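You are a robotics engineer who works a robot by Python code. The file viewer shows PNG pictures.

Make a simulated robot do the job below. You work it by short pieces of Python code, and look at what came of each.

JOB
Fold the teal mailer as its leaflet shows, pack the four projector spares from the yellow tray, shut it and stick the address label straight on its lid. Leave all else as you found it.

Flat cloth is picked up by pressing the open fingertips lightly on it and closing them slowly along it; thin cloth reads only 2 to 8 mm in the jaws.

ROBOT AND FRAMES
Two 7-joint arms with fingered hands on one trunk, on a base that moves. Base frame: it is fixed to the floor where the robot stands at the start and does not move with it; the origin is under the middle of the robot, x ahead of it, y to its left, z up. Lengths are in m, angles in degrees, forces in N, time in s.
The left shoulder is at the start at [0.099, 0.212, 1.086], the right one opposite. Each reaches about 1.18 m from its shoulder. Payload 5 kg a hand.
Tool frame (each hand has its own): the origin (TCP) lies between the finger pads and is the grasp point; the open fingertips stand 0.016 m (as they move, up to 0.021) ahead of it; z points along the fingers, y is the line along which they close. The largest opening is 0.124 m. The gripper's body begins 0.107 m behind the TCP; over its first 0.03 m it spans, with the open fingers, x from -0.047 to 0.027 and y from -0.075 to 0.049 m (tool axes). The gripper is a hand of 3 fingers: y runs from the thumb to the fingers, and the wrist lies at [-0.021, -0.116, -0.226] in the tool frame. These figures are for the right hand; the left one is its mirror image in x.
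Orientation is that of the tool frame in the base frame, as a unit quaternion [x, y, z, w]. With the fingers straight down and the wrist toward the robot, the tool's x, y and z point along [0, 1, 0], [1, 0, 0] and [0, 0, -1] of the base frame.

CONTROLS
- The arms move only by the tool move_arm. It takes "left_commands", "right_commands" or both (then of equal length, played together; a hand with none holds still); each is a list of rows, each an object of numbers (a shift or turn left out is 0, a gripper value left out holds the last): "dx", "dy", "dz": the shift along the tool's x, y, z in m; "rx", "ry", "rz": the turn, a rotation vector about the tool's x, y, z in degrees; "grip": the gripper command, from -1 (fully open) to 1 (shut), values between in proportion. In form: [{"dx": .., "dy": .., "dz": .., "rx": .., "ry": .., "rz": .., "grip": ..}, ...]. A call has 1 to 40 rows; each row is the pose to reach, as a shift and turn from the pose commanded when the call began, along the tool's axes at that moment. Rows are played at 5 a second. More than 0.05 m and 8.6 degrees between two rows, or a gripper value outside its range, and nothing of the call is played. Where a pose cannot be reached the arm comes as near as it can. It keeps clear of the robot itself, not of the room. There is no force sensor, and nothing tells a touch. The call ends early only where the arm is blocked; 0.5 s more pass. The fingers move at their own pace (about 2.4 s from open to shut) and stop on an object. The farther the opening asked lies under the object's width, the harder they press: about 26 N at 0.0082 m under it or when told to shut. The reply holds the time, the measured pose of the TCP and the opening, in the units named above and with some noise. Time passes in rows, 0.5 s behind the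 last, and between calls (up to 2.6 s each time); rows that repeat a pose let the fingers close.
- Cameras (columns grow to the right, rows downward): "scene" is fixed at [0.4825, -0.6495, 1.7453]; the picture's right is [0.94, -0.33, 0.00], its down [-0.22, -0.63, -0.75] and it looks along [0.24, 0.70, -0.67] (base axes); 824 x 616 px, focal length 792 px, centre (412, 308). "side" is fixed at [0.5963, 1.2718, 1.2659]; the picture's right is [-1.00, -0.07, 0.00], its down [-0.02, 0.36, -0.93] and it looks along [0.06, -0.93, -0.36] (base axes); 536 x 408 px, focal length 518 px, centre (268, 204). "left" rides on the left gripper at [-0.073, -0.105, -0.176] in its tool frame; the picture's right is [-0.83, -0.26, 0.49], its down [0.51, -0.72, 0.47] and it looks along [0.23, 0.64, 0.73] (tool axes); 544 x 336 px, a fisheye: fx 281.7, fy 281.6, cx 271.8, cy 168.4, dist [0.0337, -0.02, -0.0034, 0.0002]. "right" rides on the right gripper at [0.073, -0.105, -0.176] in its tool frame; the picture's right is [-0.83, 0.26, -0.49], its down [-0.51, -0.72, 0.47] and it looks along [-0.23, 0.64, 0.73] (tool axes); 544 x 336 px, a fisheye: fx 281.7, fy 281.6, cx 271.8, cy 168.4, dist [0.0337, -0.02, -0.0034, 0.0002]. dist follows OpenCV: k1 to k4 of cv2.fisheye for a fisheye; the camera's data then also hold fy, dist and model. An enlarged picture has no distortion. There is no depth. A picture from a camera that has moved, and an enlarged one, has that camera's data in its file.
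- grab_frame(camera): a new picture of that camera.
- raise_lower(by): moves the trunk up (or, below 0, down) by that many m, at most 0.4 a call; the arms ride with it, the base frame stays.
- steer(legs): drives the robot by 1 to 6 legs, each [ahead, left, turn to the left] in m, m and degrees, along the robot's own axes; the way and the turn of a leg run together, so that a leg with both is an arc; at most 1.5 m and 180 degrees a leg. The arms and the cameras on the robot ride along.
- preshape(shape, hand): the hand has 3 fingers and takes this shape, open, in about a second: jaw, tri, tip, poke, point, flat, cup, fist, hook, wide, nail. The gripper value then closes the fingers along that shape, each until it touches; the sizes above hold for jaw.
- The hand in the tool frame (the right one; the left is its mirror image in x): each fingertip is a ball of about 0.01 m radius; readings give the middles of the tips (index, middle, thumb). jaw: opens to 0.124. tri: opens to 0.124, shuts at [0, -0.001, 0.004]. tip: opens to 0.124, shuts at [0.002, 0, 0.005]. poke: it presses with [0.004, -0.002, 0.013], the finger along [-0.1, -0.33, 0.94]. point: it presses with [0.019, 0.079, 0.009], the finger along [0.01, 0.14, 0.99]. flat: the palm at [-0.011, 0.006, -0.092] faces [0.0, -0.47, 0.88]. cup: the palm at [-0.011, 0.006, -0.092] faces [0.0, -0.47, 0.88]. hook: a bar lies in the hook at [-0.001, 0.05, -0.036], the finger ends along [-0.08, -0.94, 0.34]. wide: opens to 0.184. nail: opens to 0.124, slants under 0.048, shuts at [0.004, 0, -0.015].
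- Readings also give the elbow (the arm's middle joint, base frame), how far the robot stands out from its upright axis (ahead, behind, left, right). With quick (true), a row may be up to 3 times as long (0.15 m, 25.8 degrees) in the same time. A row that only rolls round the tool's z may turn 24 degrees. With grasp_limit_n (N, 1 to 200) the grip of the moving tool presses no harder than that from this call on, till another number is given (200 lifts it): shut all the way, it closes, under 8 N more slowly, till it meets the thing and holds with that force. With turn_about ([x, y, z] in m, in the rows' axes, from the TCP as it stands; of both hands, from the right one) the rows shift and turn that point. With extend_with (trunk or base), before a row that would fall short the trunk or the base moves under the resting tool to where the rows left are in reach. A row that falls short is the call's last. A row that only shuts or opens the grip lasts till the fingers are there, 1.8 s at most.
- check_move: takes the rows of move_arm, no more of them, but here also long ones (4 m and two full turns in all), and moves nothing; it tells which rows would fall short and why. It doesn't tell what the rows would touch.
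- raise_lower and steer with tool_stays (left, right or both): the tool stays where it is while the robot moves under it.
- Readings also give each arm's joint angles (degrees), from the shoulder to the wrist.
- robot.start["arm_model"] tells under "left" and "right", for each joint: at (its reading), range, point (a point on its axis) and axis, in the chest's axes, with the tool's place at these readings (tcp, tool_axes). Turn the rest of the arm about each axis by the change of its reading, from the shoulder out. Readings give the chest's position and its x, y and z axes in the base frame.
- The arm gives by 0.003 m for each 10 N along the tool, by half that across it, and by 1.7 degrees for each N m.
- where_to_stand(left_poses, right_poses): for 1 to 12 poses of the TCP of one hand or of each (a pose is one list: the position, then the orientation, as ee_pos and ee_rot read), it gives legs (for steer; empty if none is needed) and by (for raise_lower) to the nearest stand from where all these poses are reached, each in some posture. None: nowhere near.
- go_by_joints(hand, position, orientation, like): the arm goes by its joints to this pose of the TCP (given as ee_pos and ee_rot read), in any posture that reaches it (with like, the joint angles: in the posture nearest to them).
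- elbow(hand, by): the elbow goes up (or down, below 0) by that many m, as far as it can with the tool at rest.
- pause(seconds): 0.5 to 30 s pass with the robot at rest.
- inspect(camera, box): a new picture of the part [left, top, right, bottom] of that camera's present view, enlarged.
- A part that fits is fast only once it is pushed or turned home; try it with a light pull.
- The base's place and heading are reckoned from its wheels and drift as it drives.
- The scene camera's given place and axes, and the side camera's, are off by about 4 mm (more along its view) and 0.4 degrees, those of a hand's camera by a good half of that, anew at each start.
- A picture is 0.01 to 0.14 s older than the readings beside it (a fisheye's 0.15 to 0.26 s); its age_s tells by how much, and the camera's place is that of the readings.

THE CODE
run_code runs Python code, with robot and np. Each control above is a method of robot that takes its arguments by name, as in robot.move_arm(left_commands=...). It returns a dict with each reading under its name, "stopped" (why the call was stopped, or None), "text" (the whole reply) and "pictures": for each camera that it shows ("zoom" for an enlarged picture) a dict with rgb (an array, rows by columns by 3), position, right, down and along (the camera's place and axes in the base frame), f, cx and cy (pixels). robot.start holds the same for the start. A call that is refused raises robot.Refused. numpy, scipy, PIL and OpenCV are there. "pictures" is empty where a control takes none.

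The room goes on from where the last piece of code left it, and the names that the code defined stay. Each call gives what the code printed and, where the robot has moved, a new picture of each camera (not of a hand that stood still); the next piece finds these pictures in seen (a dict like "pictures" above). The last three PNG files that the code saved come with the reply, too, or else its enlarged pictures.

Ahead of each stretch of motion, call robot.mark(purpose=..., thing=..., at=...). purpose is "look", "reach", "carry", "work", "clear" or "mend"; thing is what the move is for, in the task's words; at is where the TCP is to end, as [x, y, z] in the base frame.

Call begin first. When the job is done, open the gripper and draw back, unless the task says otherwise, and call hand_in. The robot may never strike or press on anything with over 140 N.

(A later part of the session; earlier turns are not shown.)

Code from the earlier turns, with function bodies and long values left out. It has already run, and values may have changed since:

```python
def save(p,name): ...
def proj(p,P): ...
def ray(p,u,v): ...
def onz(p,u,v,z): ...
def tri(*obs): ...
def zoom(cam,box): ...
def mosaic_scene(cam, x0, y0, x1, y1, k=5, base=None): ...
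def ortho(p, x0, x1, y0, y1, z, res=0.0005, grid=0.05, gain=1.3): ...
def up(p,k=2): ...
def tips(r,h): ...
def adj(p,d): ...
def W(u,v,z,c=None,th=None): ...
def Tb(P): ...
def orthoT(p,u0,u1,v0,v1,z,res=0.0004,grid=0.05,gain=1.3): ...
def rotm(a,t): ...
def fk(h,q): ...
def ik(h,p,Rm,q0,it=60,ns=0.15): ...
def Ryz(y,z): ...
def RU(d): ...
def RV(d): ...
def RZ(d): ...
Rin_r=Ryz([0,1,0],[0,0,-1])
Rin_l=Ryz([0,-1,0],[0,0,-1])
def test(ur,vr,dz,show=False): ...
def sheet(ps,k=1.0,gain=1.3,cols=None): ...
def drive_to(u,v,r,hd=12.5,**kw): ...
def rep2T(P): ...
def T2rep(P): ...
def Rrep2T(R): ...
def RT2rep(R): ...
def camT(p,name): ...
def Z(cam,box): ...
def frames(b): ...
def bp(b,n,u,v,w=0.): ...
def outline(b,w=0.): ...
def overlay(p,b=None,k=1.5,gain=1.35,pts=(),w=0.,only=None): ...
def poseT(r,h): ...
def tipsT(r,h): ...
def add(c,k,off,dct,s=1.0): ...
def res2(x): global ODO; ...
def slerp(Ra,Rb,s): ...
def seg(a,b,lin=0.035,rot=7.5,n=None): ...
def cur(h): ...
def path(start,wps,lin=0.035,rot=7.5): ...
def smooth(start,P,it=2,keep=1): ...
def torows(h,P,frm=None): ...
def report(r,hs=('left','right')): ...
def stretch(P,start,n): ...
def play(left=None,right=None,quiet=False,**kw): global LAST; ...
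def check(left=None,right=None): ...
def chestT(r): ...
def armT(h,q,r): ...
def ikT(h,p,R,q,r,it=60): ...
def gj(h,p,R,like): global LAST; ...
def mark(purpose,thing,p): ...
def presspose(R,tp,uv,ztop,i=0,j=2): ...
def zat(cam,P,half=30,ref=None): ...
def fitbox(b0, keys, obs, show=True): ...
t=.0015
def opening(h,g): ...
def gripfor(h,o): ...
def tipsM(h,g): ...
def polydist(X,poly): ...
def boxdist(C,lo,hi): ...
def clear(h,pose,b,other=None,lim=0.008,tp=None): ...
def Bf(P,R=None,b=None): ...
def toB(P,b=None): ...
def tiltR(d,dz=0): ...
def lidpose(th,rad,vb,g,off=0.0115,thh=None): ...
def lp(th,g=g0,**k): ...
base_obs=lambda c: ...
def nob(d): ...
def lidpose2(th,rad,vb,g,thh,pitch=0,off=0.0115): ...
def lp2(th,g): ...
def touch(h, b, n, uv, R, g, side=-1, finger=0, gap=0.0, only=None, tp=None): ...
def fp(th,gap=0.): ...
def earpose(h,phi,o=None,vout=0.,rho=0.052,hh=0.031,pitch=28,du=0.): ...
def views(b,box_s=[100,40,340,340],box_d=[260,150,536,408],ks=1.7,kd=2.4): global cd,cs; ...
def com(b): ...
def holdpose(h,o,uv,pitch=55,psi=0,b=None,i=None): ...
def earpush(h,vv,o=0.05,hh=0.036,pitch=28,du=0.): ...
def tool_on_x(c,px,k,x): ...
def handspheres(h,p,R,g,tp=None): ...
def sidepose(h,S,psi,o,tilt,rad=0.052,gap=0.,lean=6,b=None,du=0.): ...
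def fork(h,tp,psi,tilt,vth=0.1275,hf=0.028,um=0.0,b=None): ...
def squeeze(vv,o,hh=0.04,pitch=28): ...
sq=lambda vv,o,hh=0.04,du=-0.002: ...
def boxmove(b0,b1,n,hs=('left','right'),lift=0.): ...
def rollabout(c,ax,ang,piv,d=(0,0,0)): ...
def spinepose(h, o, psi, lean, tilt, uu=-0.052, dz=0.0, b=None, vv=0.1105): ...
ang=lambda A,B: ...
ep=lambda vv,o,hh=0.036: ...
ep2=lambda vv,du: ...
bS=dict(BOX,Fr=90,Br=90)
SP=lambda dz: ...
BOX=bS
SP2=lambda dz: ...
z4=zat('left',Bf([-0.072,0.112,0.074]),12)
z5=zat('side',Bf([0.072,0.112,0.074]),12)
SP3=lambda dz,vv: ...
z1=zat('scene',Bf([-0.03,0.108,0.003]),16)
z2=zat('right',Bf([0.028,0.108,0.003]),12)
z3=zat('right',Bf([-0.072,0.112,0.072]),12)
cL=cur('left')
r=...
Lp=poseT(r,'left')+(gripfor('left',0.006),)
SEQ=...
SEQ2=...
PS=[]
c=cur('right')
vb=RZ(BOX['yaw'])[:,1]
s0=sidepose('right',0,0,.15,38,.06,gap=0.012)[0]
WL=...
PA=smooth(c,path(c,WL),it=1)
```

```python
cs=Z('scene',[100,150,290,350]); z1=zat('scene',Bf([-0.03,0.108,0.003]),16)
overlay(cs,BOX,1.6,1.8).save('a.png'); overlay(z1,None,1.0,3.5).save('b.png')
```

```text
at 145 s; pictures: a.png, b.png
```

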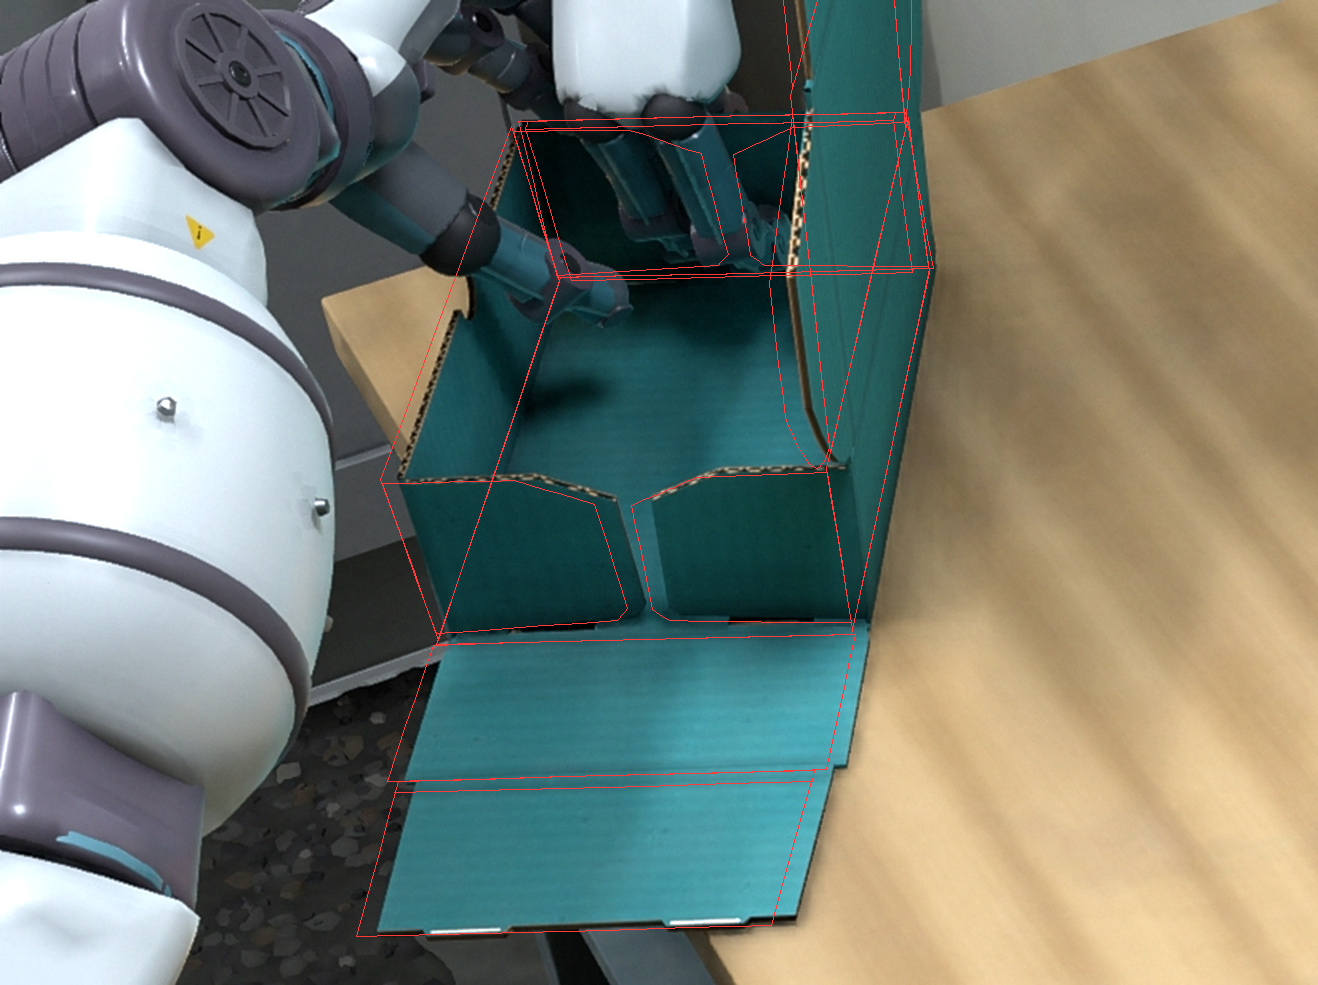

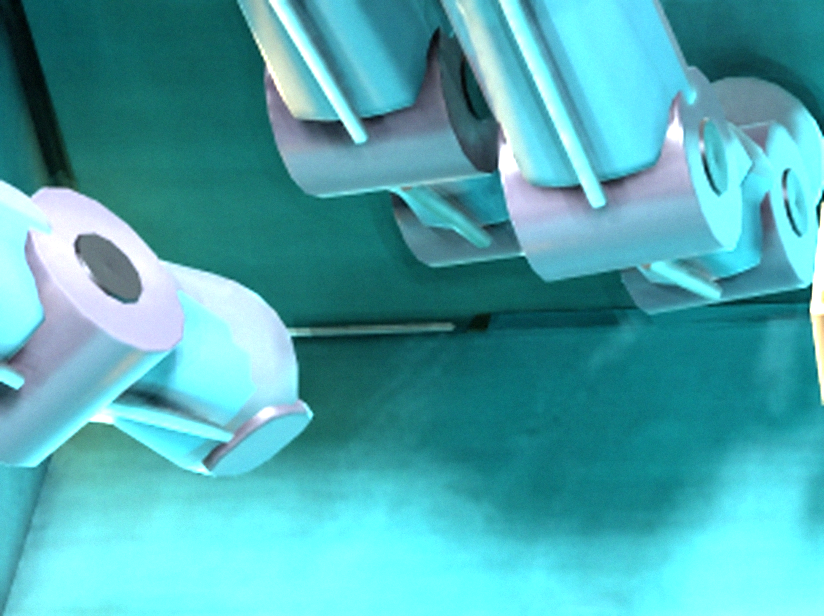

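```python
obs=[(cs,1.6,'Ir',(-0.0682,-0.2662,t),(378,931)),(cs,1.6,'Ir',(0.0682,-0.2662,t),(796,915)),(cs,1.6,'Sr',(0.0755,-0.189),(848,767)),(cs,1.6,'F',(-0.147,-0.113),(401,479)),(cs,1.6,'B',(0.147,-0.113),(848,464)),(cs,1.6,'Dr',(0.263,-0.169),(791,275)),(cs,1.6,'Dr',(0.2105,-0.169),(809,408)),(cs,1.6,'Fr',(-0.1295,-0.183),(616,497)),(cs,1.6,'Br',(0.1295,-0.183),(651,499)),(cs,1.6,'base',(0.0742,0.1155,-t),(935,262))]
bn=fitbox(BOX,['u','v','yaw','F','B','Fr','Br','lid'],obs)
BOX=dict(bn,u=bn['u']-0.0015,v=bn['v']+0.001)
DU=lambda S_: float(np.interp(S_,[17,53],[-0.012,0.0]))
PS=[sidepose('right',S_,psi,o,tl,rad,du=DU(S_))[0] for S_,psi,o,tl,rad in SEQ]
c=cur('right'); vb=RZ(BOX['yaw'])[:,1]; s0=sidepose('right',0,0,.15,38,.06,gap=0.012,du=-0.012)[0]
WL=[(c[0]+[0,0,0.026],c[1],gripfor('right',0.085),0.02),(Bf([-0.082,0.035,0.135]),c[1],gripfor('right',0.12)),(Bf([-0.075,-0.12,0.16]),slerp(c[1],s0[1],0.35),s0[2],0.045),(Bf([-0.03,-0.30,0.10]),slerp(c[1],s0[1],0.8),s0[2],0.045),(s0[0]-vb*0.055+[0,0,0.05],s0[1],s0[2],0.04),(s0[0]-vb*0.04+[0,0,-0.002],s0[1],s0[2],0.025),s0+(0.015,)]
PA=smooth(c,path(c,WL),it=1); print([(i,x) for i,x in enumerate([clear('right',ps,BOX,Lp,lim=0.012) for ps in PA+PS[:2]]) if x and i>4])
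mark('reach','right side wall of the teal mailer',s0[0]); r=play(right=PA,grasp_limit_n=200,quiet=True); print(r['right_width'],r['right_fingertips']); report(r)
assert abs(r['right_width']-0.15)<0.008
mark('work','right side wall of the teal mailer',PS[-1][0]); r=play(right=PS); print(r['right_fingertips'])
b=dict(BOX,Sr=90,Pr=23,Ir=23)
zl=Z('left',[120,0,400,200]); cs=Z('scene',[100,150,290,350])
overlay(zl,b,1.8,1.8).save('a.png'); overlay(cs,b,1.3,1.8).save('b.png')
```

```text
{'u': -0.0545, 'v': 0.1313, 'yaw': -28.8411, 'F': 88.4566, 'B': 86.6597, 'Fr': 93.9261, 'Br': 90.2082, 'lid': -0.0603} res mm [ 0.7 -0.  -0.1 -0.1 -0.4 -1.4 -0.2 -0.5  0.1 -0.7  0.1  0.5 -0.1  0.7
  0.1  0.  -0.2 -0.1 -0.   2. ]
[(23, {'middle-Ir': 7}), (24, {'middle-Ir': 0, 'index-Ir': 11}), (25, {'index-Ir': -8, 'middletip-Ir': -4, 'middle-Ir': -2, 'indextip-Ir': -1, 'indexnail-Ir': 7, 'middlenail-Ir': 8})]
0.1513 [[0.0099, 0.0843, -0.0045], [-0.0161, 0.0852, -0.003], [0.001, -0.0847, -0.0058]]
left at [-0.0028  0.2314  0.8854] err mm [ 0.2 -0.5  6.6] deg [-0.3  0.1  0.2] w 0.0105 q [71, 24, -48, 84, 70, -94, -76]
right at [-0.2183 -0.1426  0.7448] err mm [ 0.1 -0.3 -1.9] deg [-0.  0.  0.] w 0.1513 q [6, 53, -12, 99, 135, -42, -106]
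left at [-0.0027  0.2315  0.8852] err mm [ 0.3 -0.4  6.4] deg [-0.3  0.1  0.2] w 0.0107 q [71, 24, -48, 84, 70, -94, -76]
right at [-0.1205  0.0206  0.9686] err mm [-0.5  0.1  2.7] deg [0.  0.1 0.2] w 0.0737 q [56, 62, -49, 120, 79, -35, -22]
t 156.4 chest [-0.71   0.149  1.313]
[[0.0085, 0.046, 0.0046], [-0.0161, 0.0453, 0.005], [-0.0001, -0.0486, 0.0035]]
at 156 s; pictures: scene, right, side, a.png, b.png
```

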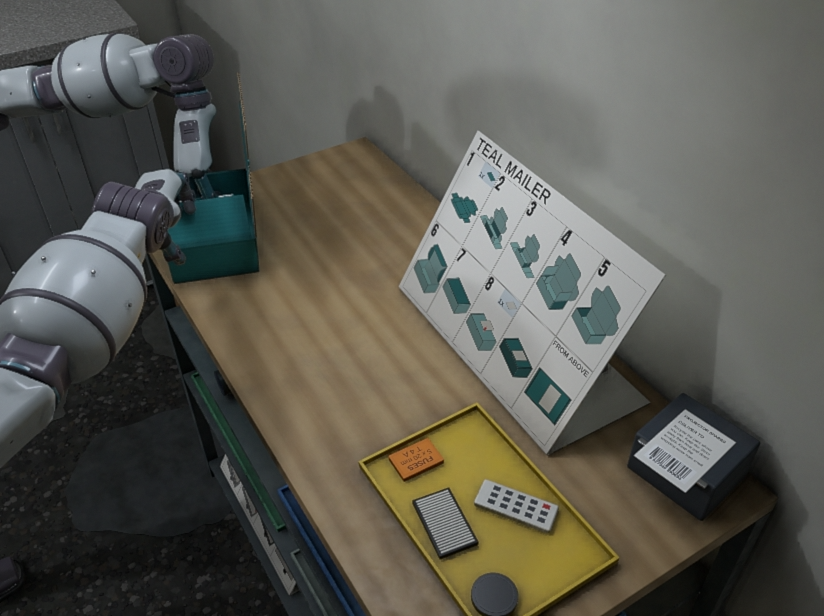

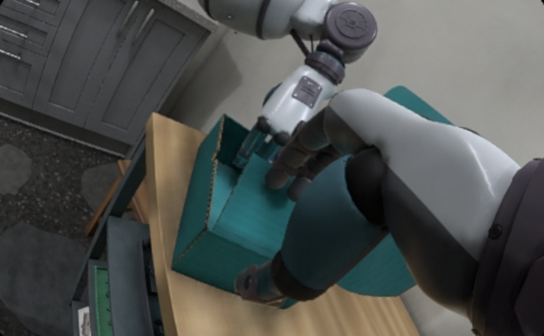

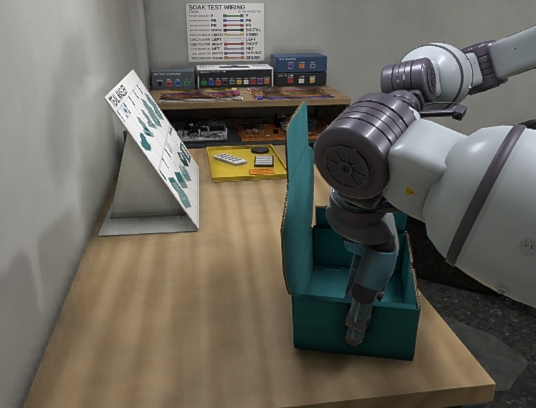

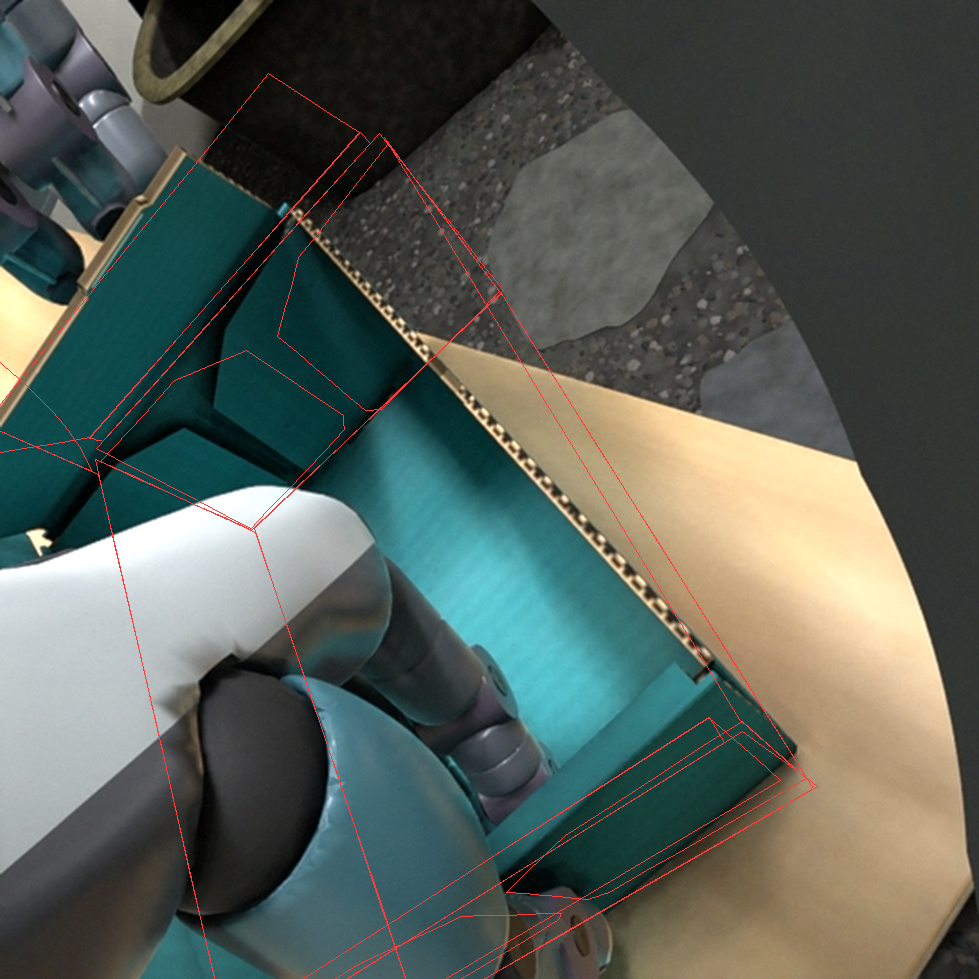

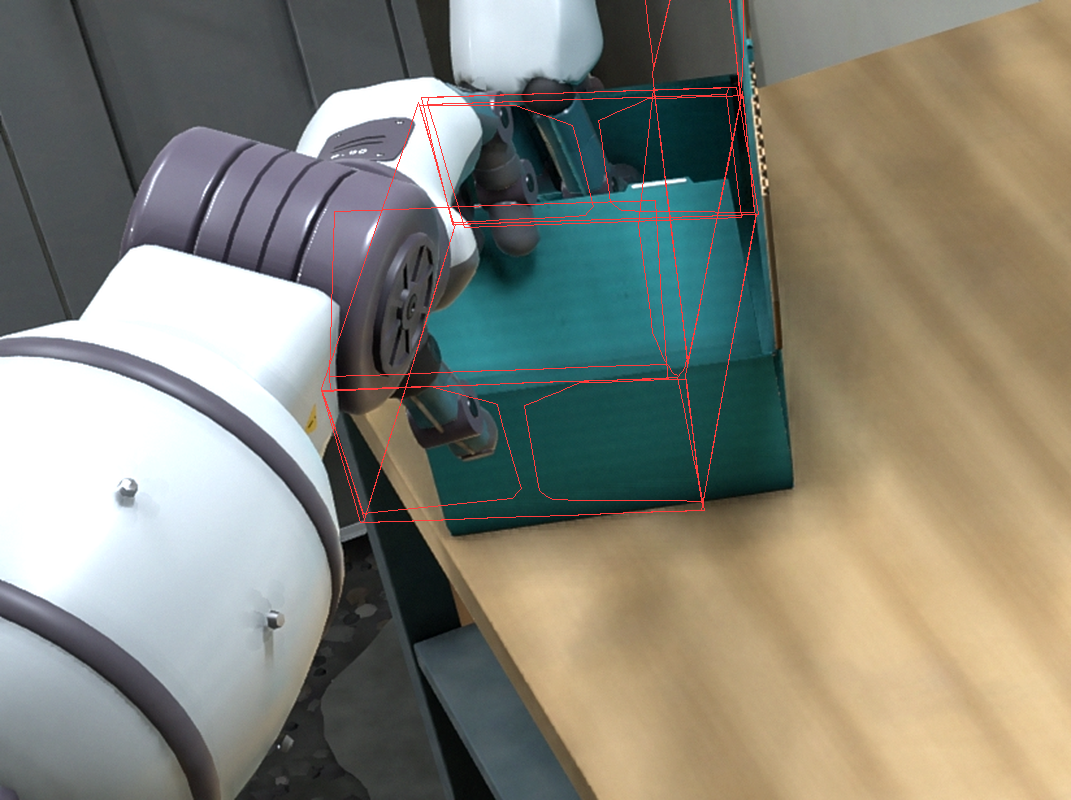

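```python
obs=[(cs,1.3,'Sr',(0.0755,-0.1155,-t),(793,487)),(cs,1.3,'Sr',(-0.0755,-0.1155,-t),(452,535)),(cs,1.3,'Sr',(0.0755,-0.189,-t),(777,352)),(cs,1.3,'Ir',(0.0682,-0.2662,-t),(724,180)),(cs,1.3,'Dr',(0.263,-0.169),(765,195)),
(zl,1.8,'F',(-0.147,0.113),(712,665)),(zl,1.8,'Sl',(-0.0755,0.1155,-t),(797,752)),(zl,1.8,'F',(-0.147,-0.113),(293,212)),(zl,1.8,'Ir',(-0.0682,-0.2662),(180,150)),(zl,1.8,'Il',(-0.0713,0.195),(679,669)),(zl,1.8,'Fr',(-0.1295,-0.183),(215,408)),(zl,1.8,'Br',(0.1295,-0.183),(185,430))]
bn=fitbox(dict(b,yaw=-19),['u','v','yaw','F','Sr','Ir','lid','Fr','Br'],obs)
print(toB(tipsT(r,'right'),bn).round(4),toB(tipsT(r,'left'),bn).round(4))
zr=Z('right',[150,90,400,336]); cd=Z('side',[260,180,460,380])
sheet([overlay(zr,bn,1.6,1.8),overlay(zl,bn,1.6,1.8)]).save('a.png'); sheet([overlay(cs,bn,1.0,1.8),overlay(cd,bn,1.5,1.8)]).save('b.png')
```

```text
{'u': -0.0385, 'v': 0.1248, 'yaw': -18.7756, 'F': 87.2154, 'Sr': 89.2414, 'Ir': 23.6354, 'lid': -0.1692, 'Fr': 96.0784, 'Br': 91.2493} res mm [ 0.3 -0.9 -1.6  0.  -2.8  0.9  0.7 -0.5 -0.1 -0.9 -0.1 -0.7 -0.3 -0.7
  0.4  0.  -1.1  1.2 -0.6  0.4 -0.8  0.8 -0.6  0.3]
[[-0.0462 -0.0798  0.1299]
 [-0.0222 -0.0845  0.1317]
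 [-0.0492 -0.1681  0.095 ]] [[-0.0095  0.1017  0.0252]
 [ 0.0134  0.0994  0.03  ]
 [-0.0002  0.124   0.0355]]
at 156 s; pictures: a.png, b.png
```

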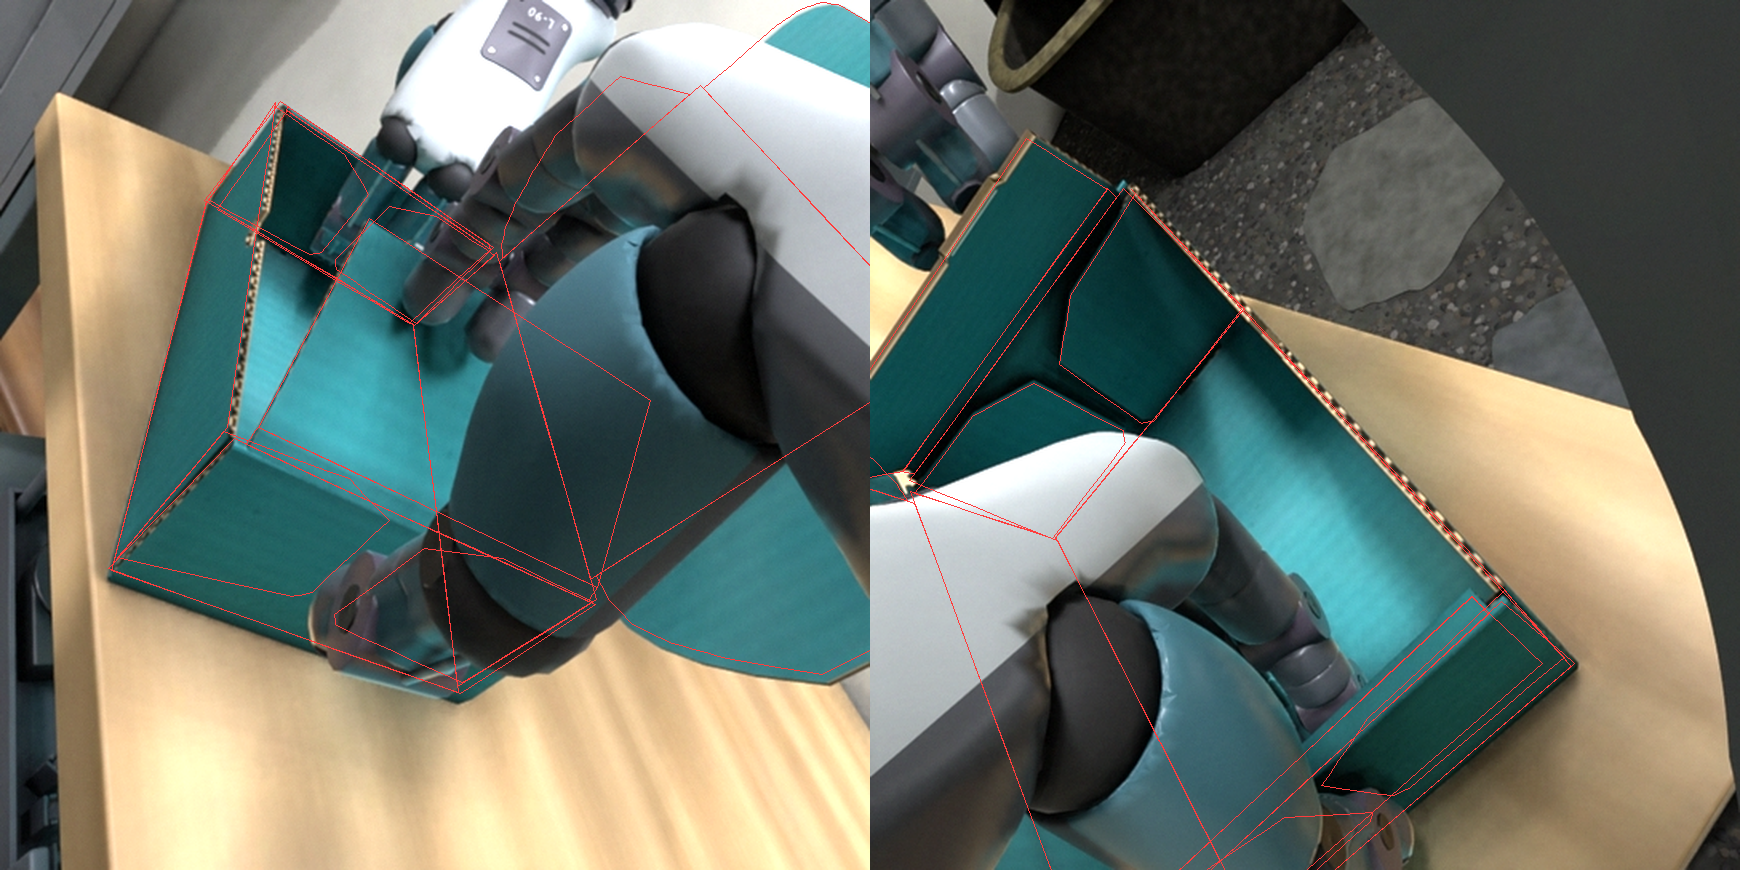

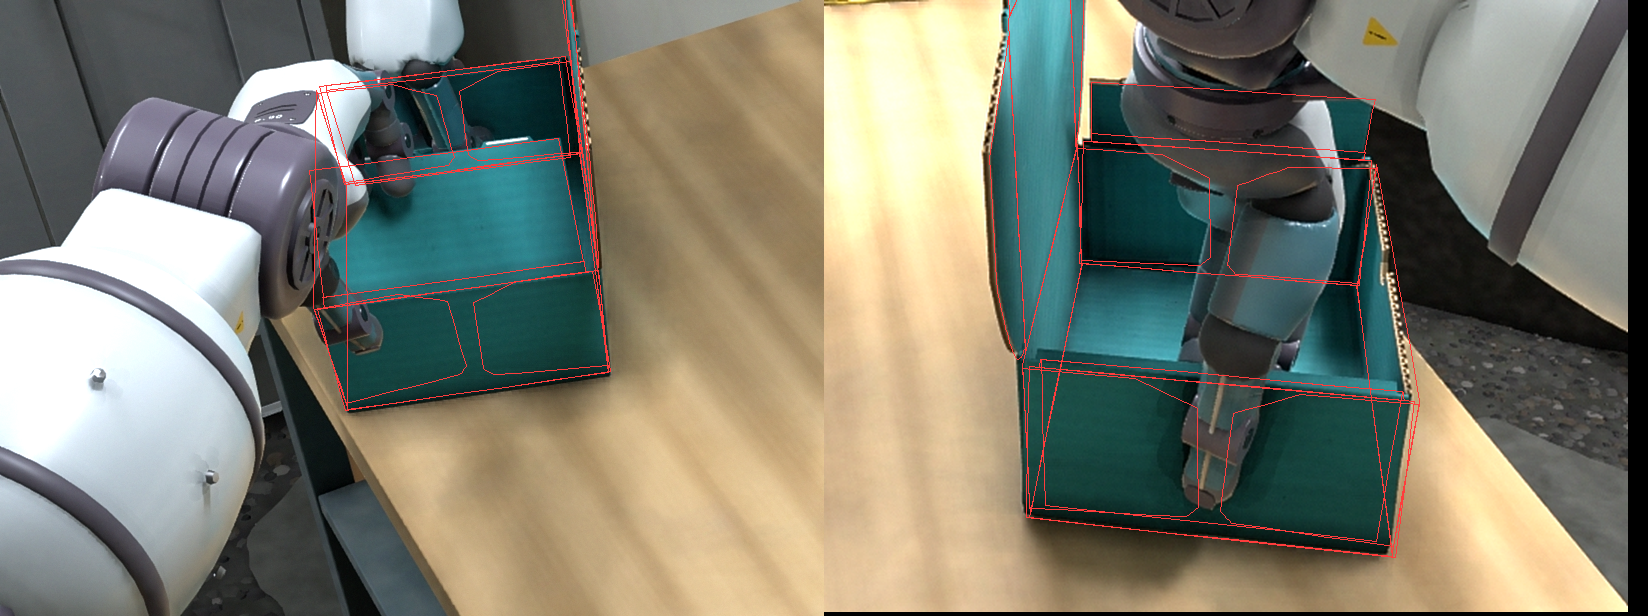

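```python
BOX=dict(bn,B=87,lid=-0.5)
bD=dict(BOX,Sr=90,Pr=65,Ir=115,Fr=90,Br=90)
def pinchpose(h,u0,lean=6,tilt=4,hh=0.036,b=None,o=0.006):
    s=1 if h=='left' else -1; P,Rw=Bf([u0,s*0.1125,hh],RV(-lean)@RU(s*tilt)@(Rin_l if s>0 else Rin_r),b=b); return (P,Rw,gripfor(h,o))
RnowL=cur('left')[1]; res=[]
for u0,ln in[(-0.028,6),(-0.025,14)]:
  Rp_=pinchpose('right',u0,ln); print(u0,ln,{k:v for k,v in clear('right',Rp_,bD,lim=0.008).items() if k.endswith(('-F','-B','lid','Dr'))})
  for uu in(0.02,0.032,0.044):
   for o in(0.012,0.05):
    for psi in(-30,-15,0,15):
     for lean in(-15,0,10):
      for tilt in(15,30,45):
        ps,w,i=spinepose('left',o,psi,lean,tilt,uu=uu,b=bD,vv=0.109); cl=clear('left',ps,bD,Rp_,lim=0.005); nm=('index','middle')[i]
        bad={k:v for k,v in cl.items() if not(k.endswith(('Sr','Pr','Ir','Br')) and v>=-1) and not('OTHER' in k and v>=-8)}
        res.append((len(bad),round(ps[1][2,2],2),round(ang(RnowL,ps[1])),u0,uu,o,psi,lean,tilt,nm,bad))
res.sort(key=lambda x:x[:3])
for x in res[:20]: print(x)
```

```text
-0.028 6 {}
-0.025 14 {}
(0, np.float64(-0.95), 37, -0.025, 0.032, 0.012, 15, 10, 15, 'index', {})
(0, np.float64(-0.95), 37, -0.025, 0.032, 0.05, 15, 10, 15, 'index', {})
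(0, np.float64(-0.87), 51, -0.028, 0.032, 0.012, 15, 0, 30, 'index', {})
(0, np.float64(-0.87), 51, -0.028, 0.032, 0.05, 15, 0, 30, 'index', {})
(0, np.float64(-0.87), 51, -0.025, 0.02, 0.012, 15, 0, 30, 'index', {})
(0, np.float64(-0.87), 51, -0.025, 0.02, 0.05, 15, 0, 30, 'index', {})
(0, np.float64(-0.87), 51, -0.025, 0.032, 0.012, 15, 0, 30, 'index', {})
(0, np.float64(-0.87), 51, -0.025, 0.032, 0.05, 15, 0, 30, 'index', {})
(0, np.float64(-0.85), 46, -0.025, 0.02, 0.012, 0, 10, 30, 'index', {})
(0, np.float64(-0.85), 49, -0.025, 0.032, 0.012, 15, 10, 30, 'index', {})
(0, np.float64(-0.85), 49, -0.025, 0.032, 0.05, 15, 10, 30, 'index', {})
(0, np.float64(-0.84), 58, -0.028, 0.044, 0.012, 15, -15, 30, 'middle', {})
(0, np.float64(-0.84), 58, -0.025, 0.044, 0.012, 15, -15, 30, 'middle', {})
(0, np.float64(-0.84), 58, -0.025, 0.044, 0.05, 15, -15, 30, 'middle', {})
(0, np.float64(-0.71), 65, -0.028, 0.032, 0.012, 15, 0, 45, 'index', {})
(0, np.float64(-0.71), 65, -0.028, 0.032, 0.05, 15, 0, 45, 'index', {})
(0, np.float64(-0.71), 65, -0.025, 0.02, 0.012, 15, 0, 45, 'index', {})
(0, np.float64(-0.71), 65, -0.025, 0.02, 0.05, 15, 0, 45, 'index', {})
(0, np.float64(-0.71), 65, -0.025, 0.032, 0.012, 15, 0, 45, 'index', {})
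(0, np.float64(-0.71), 65, -0.025, 0.032, 0.05, 15, 0, 45, 'index', {})
at 156 s; pictures: none, as the robot has not moved
```

```python
P2=[]
for i,(S_,psi,o,tl,rad) in enumerate(SEQ2):
    k=min(1,(i+1)/4); ps=sidepose('right',S_,psi,o,tl,rad,du=-0.034+0.006*k)[0]
    tipf=ps[0]+ps[1]@tipsM('right',ps[2])[:2].mean(0); Q=RZ(-10*(1-k))
    P2.append((tipf+Q@(ps[0]-tipf),Q@ps[1],ps[2]))
    print(toB(P2[-1][0]+tipsM('right',ps[2])@P2[-1][1].T).round(3).tolist())
mark('work','right inner flap of the teal mailer',P2[-1][0]); r=play(right=P2); print(r['right_fingertips'],toB(tipsT(r,'right')).round(3))
b=dict(BOX,Sr=90,Pr=70,Ir=70)
zl=Z('left',[120,0,400,200]); zr=Z('right',[150,90,400,336])
sheet([overlay(zr,b,1.6,1.8),overlay(zl,b,1.6,1.8)]).save('a.png')
```

```text
[[-0.044, -0.071, 0.117], [-0.02, -0.074, 0.119], [-0.044, -0.153, 0.093]]
[[-0.043, -0.06, 0.103], [-0.019, -0.063, 0.106], [-0.04, -0.142, 0.089]]
[[-0.041, -0.056, 0.088], [-0.017, -0.057, 0.091], [-0.036, -0.136, 0.082]]
[[-0.04, -0.055, 0.075], [-0.016, -0.055, 0.077], [-0.031, -0.134, 0.075]]
[[-0.04, -0.056, 0.062], [-0.016, -0.056, 0.065], [-0.032, -0.132, 0.065]]
[[-0.04, -0.061, 0.052], [-0.016, -0.061, 0.055], [-0.032, -0.133, 0.055]]
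[[-0.04, -0.067, 0.044], [-0.016, -0.067, 0.046], [-0.032, -0.133, 0.046]]
left at [-0.0028  0.2314  0.8851] err mm [ 0.2 -0.5  6.3] deg [-0.3 -0.1  0.2] w 0.011 q [71, 24, -48, 84, 70, -94, -76]
right at [-0.1024  0.0374  0.9035] err mm [-1.5 -3.4  2.4] deg [ 0.1 -0.2 -0.2] w 0.0395 q [68, 50, -59, 112, 72, -59, -22]
t 158.4 chest [-0.711  0.149  1.313]
[[0.008, 0.0257, 0.0026], [-0.017, 0.027, 0.003], [0.0001, -0.0236, 0.0025]] [[-0.04  -0.078  0.049]
 [-0.015 -0.076  0.051]
 [-0.032 -0.127  0.049]]
at 158 s; pictures: scene, right, side, a.png
```

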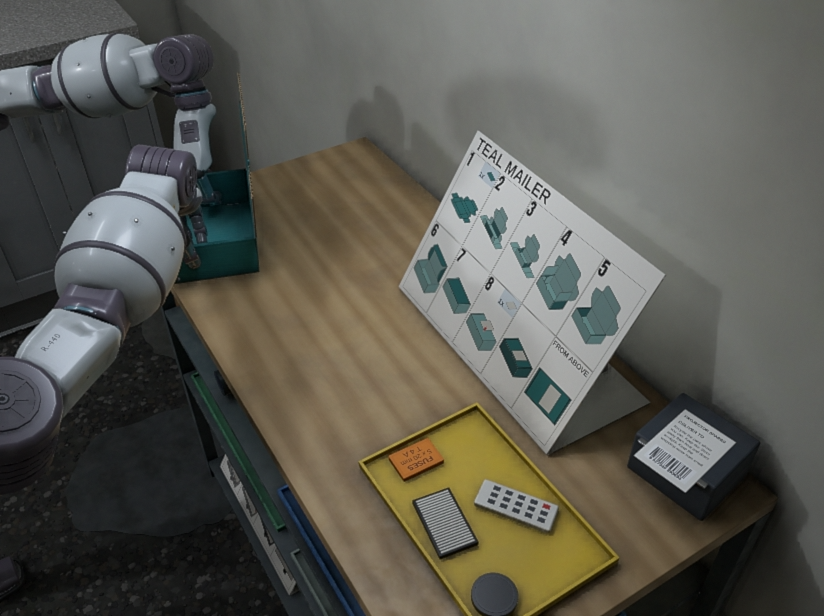

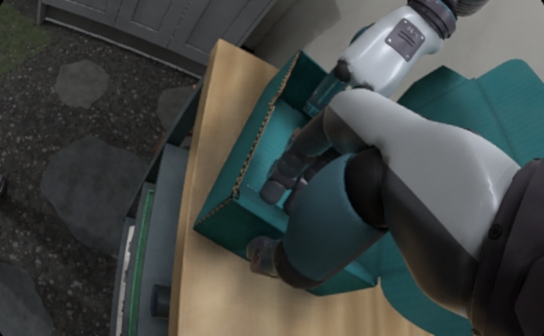

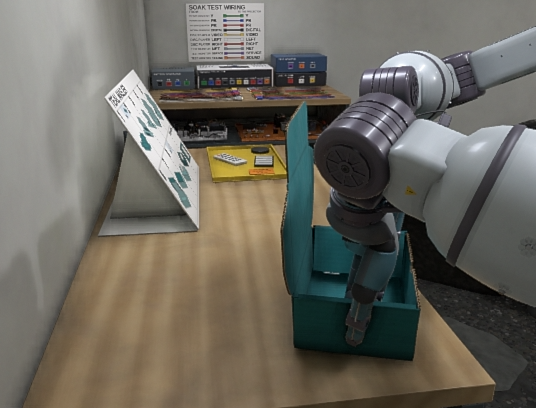

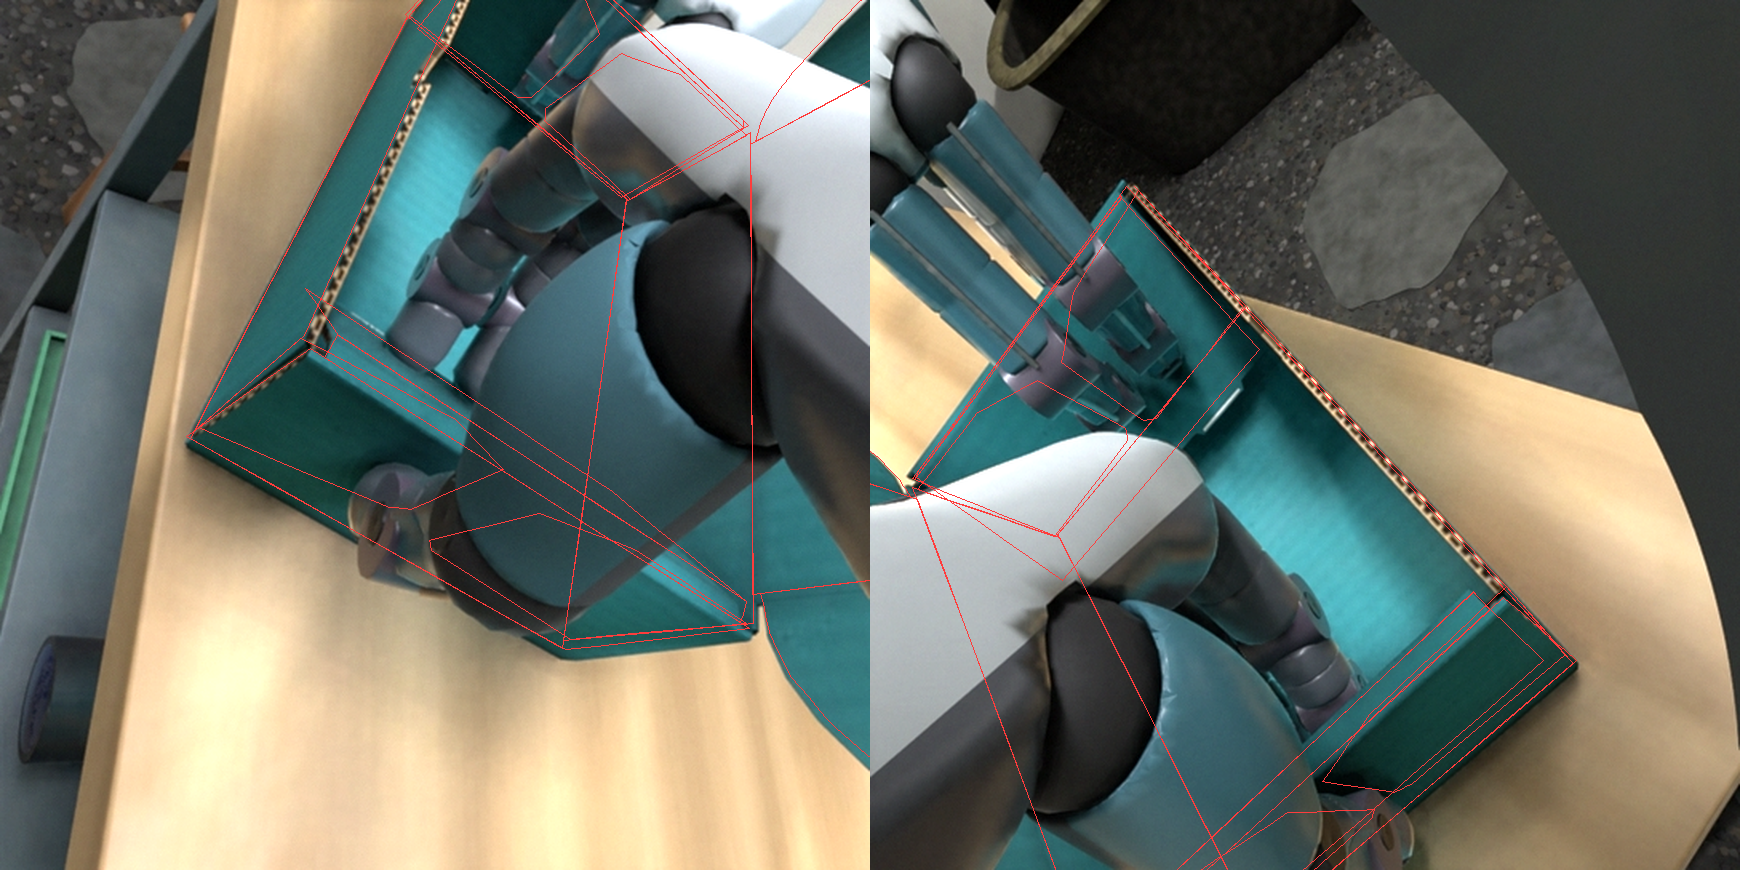

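```python
c=cur('right'); RP=pinchpose('right',-0.028,8,2,0.036); RP=(RP[0]-RZ(BOX['yaw'])[:,1]*0.001,RP[1],1.0)
PR=[(c[0]+(RP[0]-c[0])*s_,slerp(c[1],RP[1],s_),1.0) for s_ in(0.35,0.65,0.9,1,1,1)]
r=play(right=PR,grasp_limit_n=25); print(r['right_fingertips'],toB(tipsT(r,'right')).round(4))
z1=zat('left',Bf([-0.04,-0.105,0.01]),30); z2=zat('side',Bf([0.035,-0.108,0.02]),24)
sheet([overlay(z1,None,1.5,2.6),overlay(z2,None,1.5,2.6)]).save('a.png')
```

```text
left at [-0.0038  0.2323  0.885 ] err mm [-0.8  0.5  6.2] deg [-0.4 -0.2  0.1] w 0.011 q [71, 24, -48, 84, 70, -94, -76]
right at [-0.1027  0.0279  0.8971] err mm [-1.1  1.6  9.6] deg [ 0.4 -0.3  0.1] w 0.0285 q [68, 51, -59, 112, 70, -59, -22]
t 159.7 chest [-0.709  0.149  1.312]
[[0.0081, 0.0228, 0.0028], [-0.0154, 0.0205, 0.0032], [0.0013, -0.0129, -0.0004]] [[-0.0372 -0.0896  0.0411]
 [-0.0138 -0.0919  0.0441]
 [-0.031  -0.1252  0.0462]]
at 160 s; pictures: scene, right, side, a.png
```

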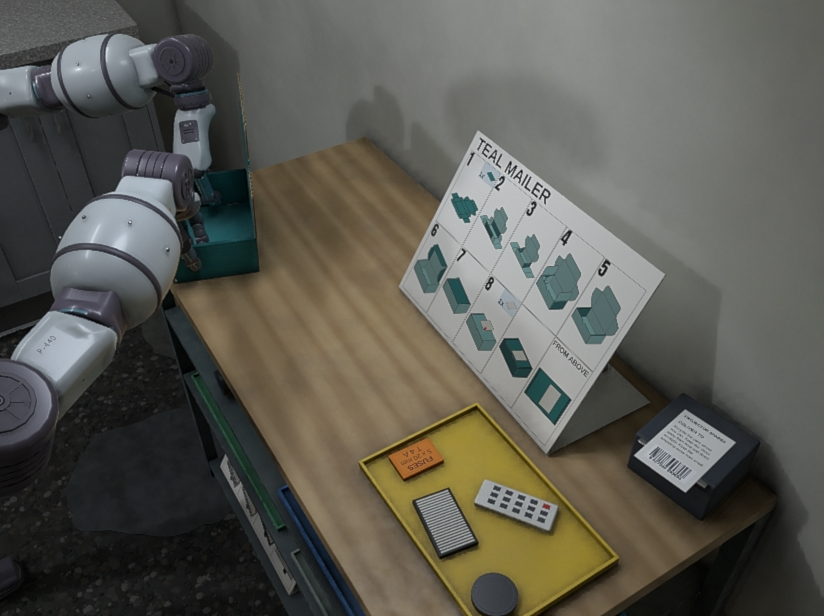

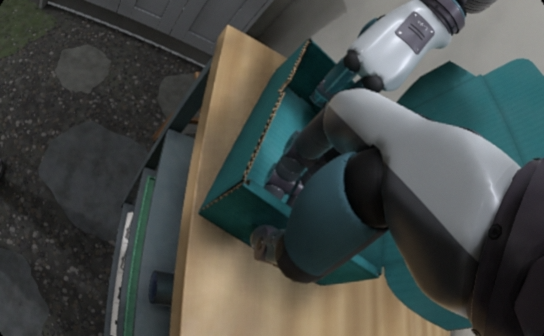

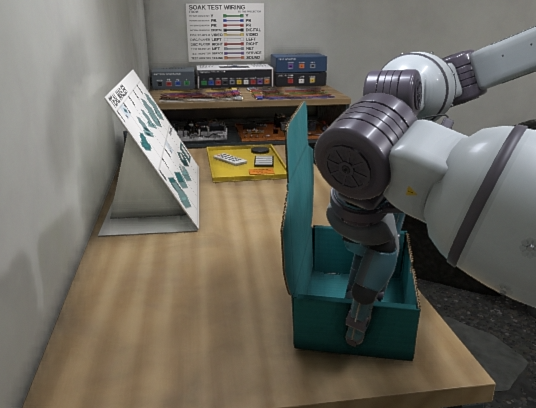

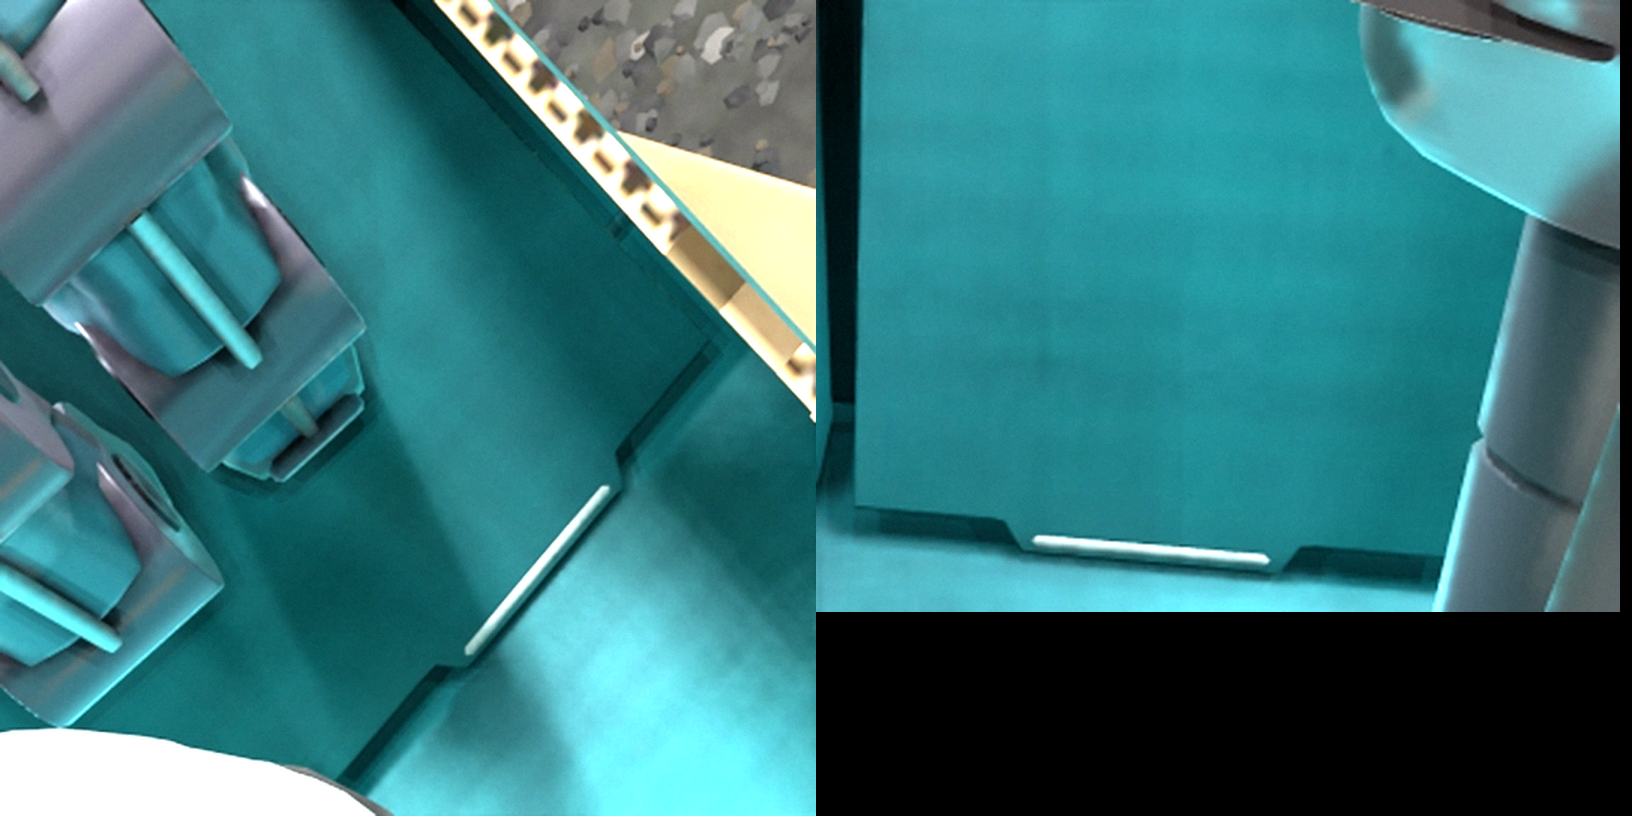

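```python
c=cur('right'); vb=RZ(BOX['yaw'])[:,1]
r=play(right=[(c[0]+[0,0,dz],c[1],1.0) for dz in(0.005,0.0095,0.0105,0.0105)]); print(r['right_fingertips'],toB(tipsT(r,'right')).round(4))
z1=zat('left',Bf([-0.04,-0.105,0.01]),30); z2=zat('side',Bf([0.035,-0.108,0.02]),24)
sheet([overlay(z1,None,1.5,2.6),overlay(z2,None,1.5,2.6)]).save('a.png')
```

```text
left at [-0.0033  0.2321  0.885 ] err mm [-0.3  0.3  6.2] deg [-0.2 -0.1  0.1] w 0.011 q [71, 24, -48, 84, 70, -94, -76]
right at [-0.1036  0.0272  0.8982] err mm [-2.   0.9  0.2] deg [0.  0.1 0.1] w 0.0245 q [68, 51, -59, 112, 70, -60, -21]
t 160.8 chest [-0.709  0.149  1.312]
[[0.009, 0.0225, 0.0036], [-0.0162, 0.021, 0.0041], [0.0009, -0.0129, 0.0011]] [[-0.0385 -0.0909  0.0411]
 [-0.0135 -0.0924  0.0441]
 [-0.031  -0.1262  0.0459]]
at 161 s; pictures: scene, right, side, a.png
```

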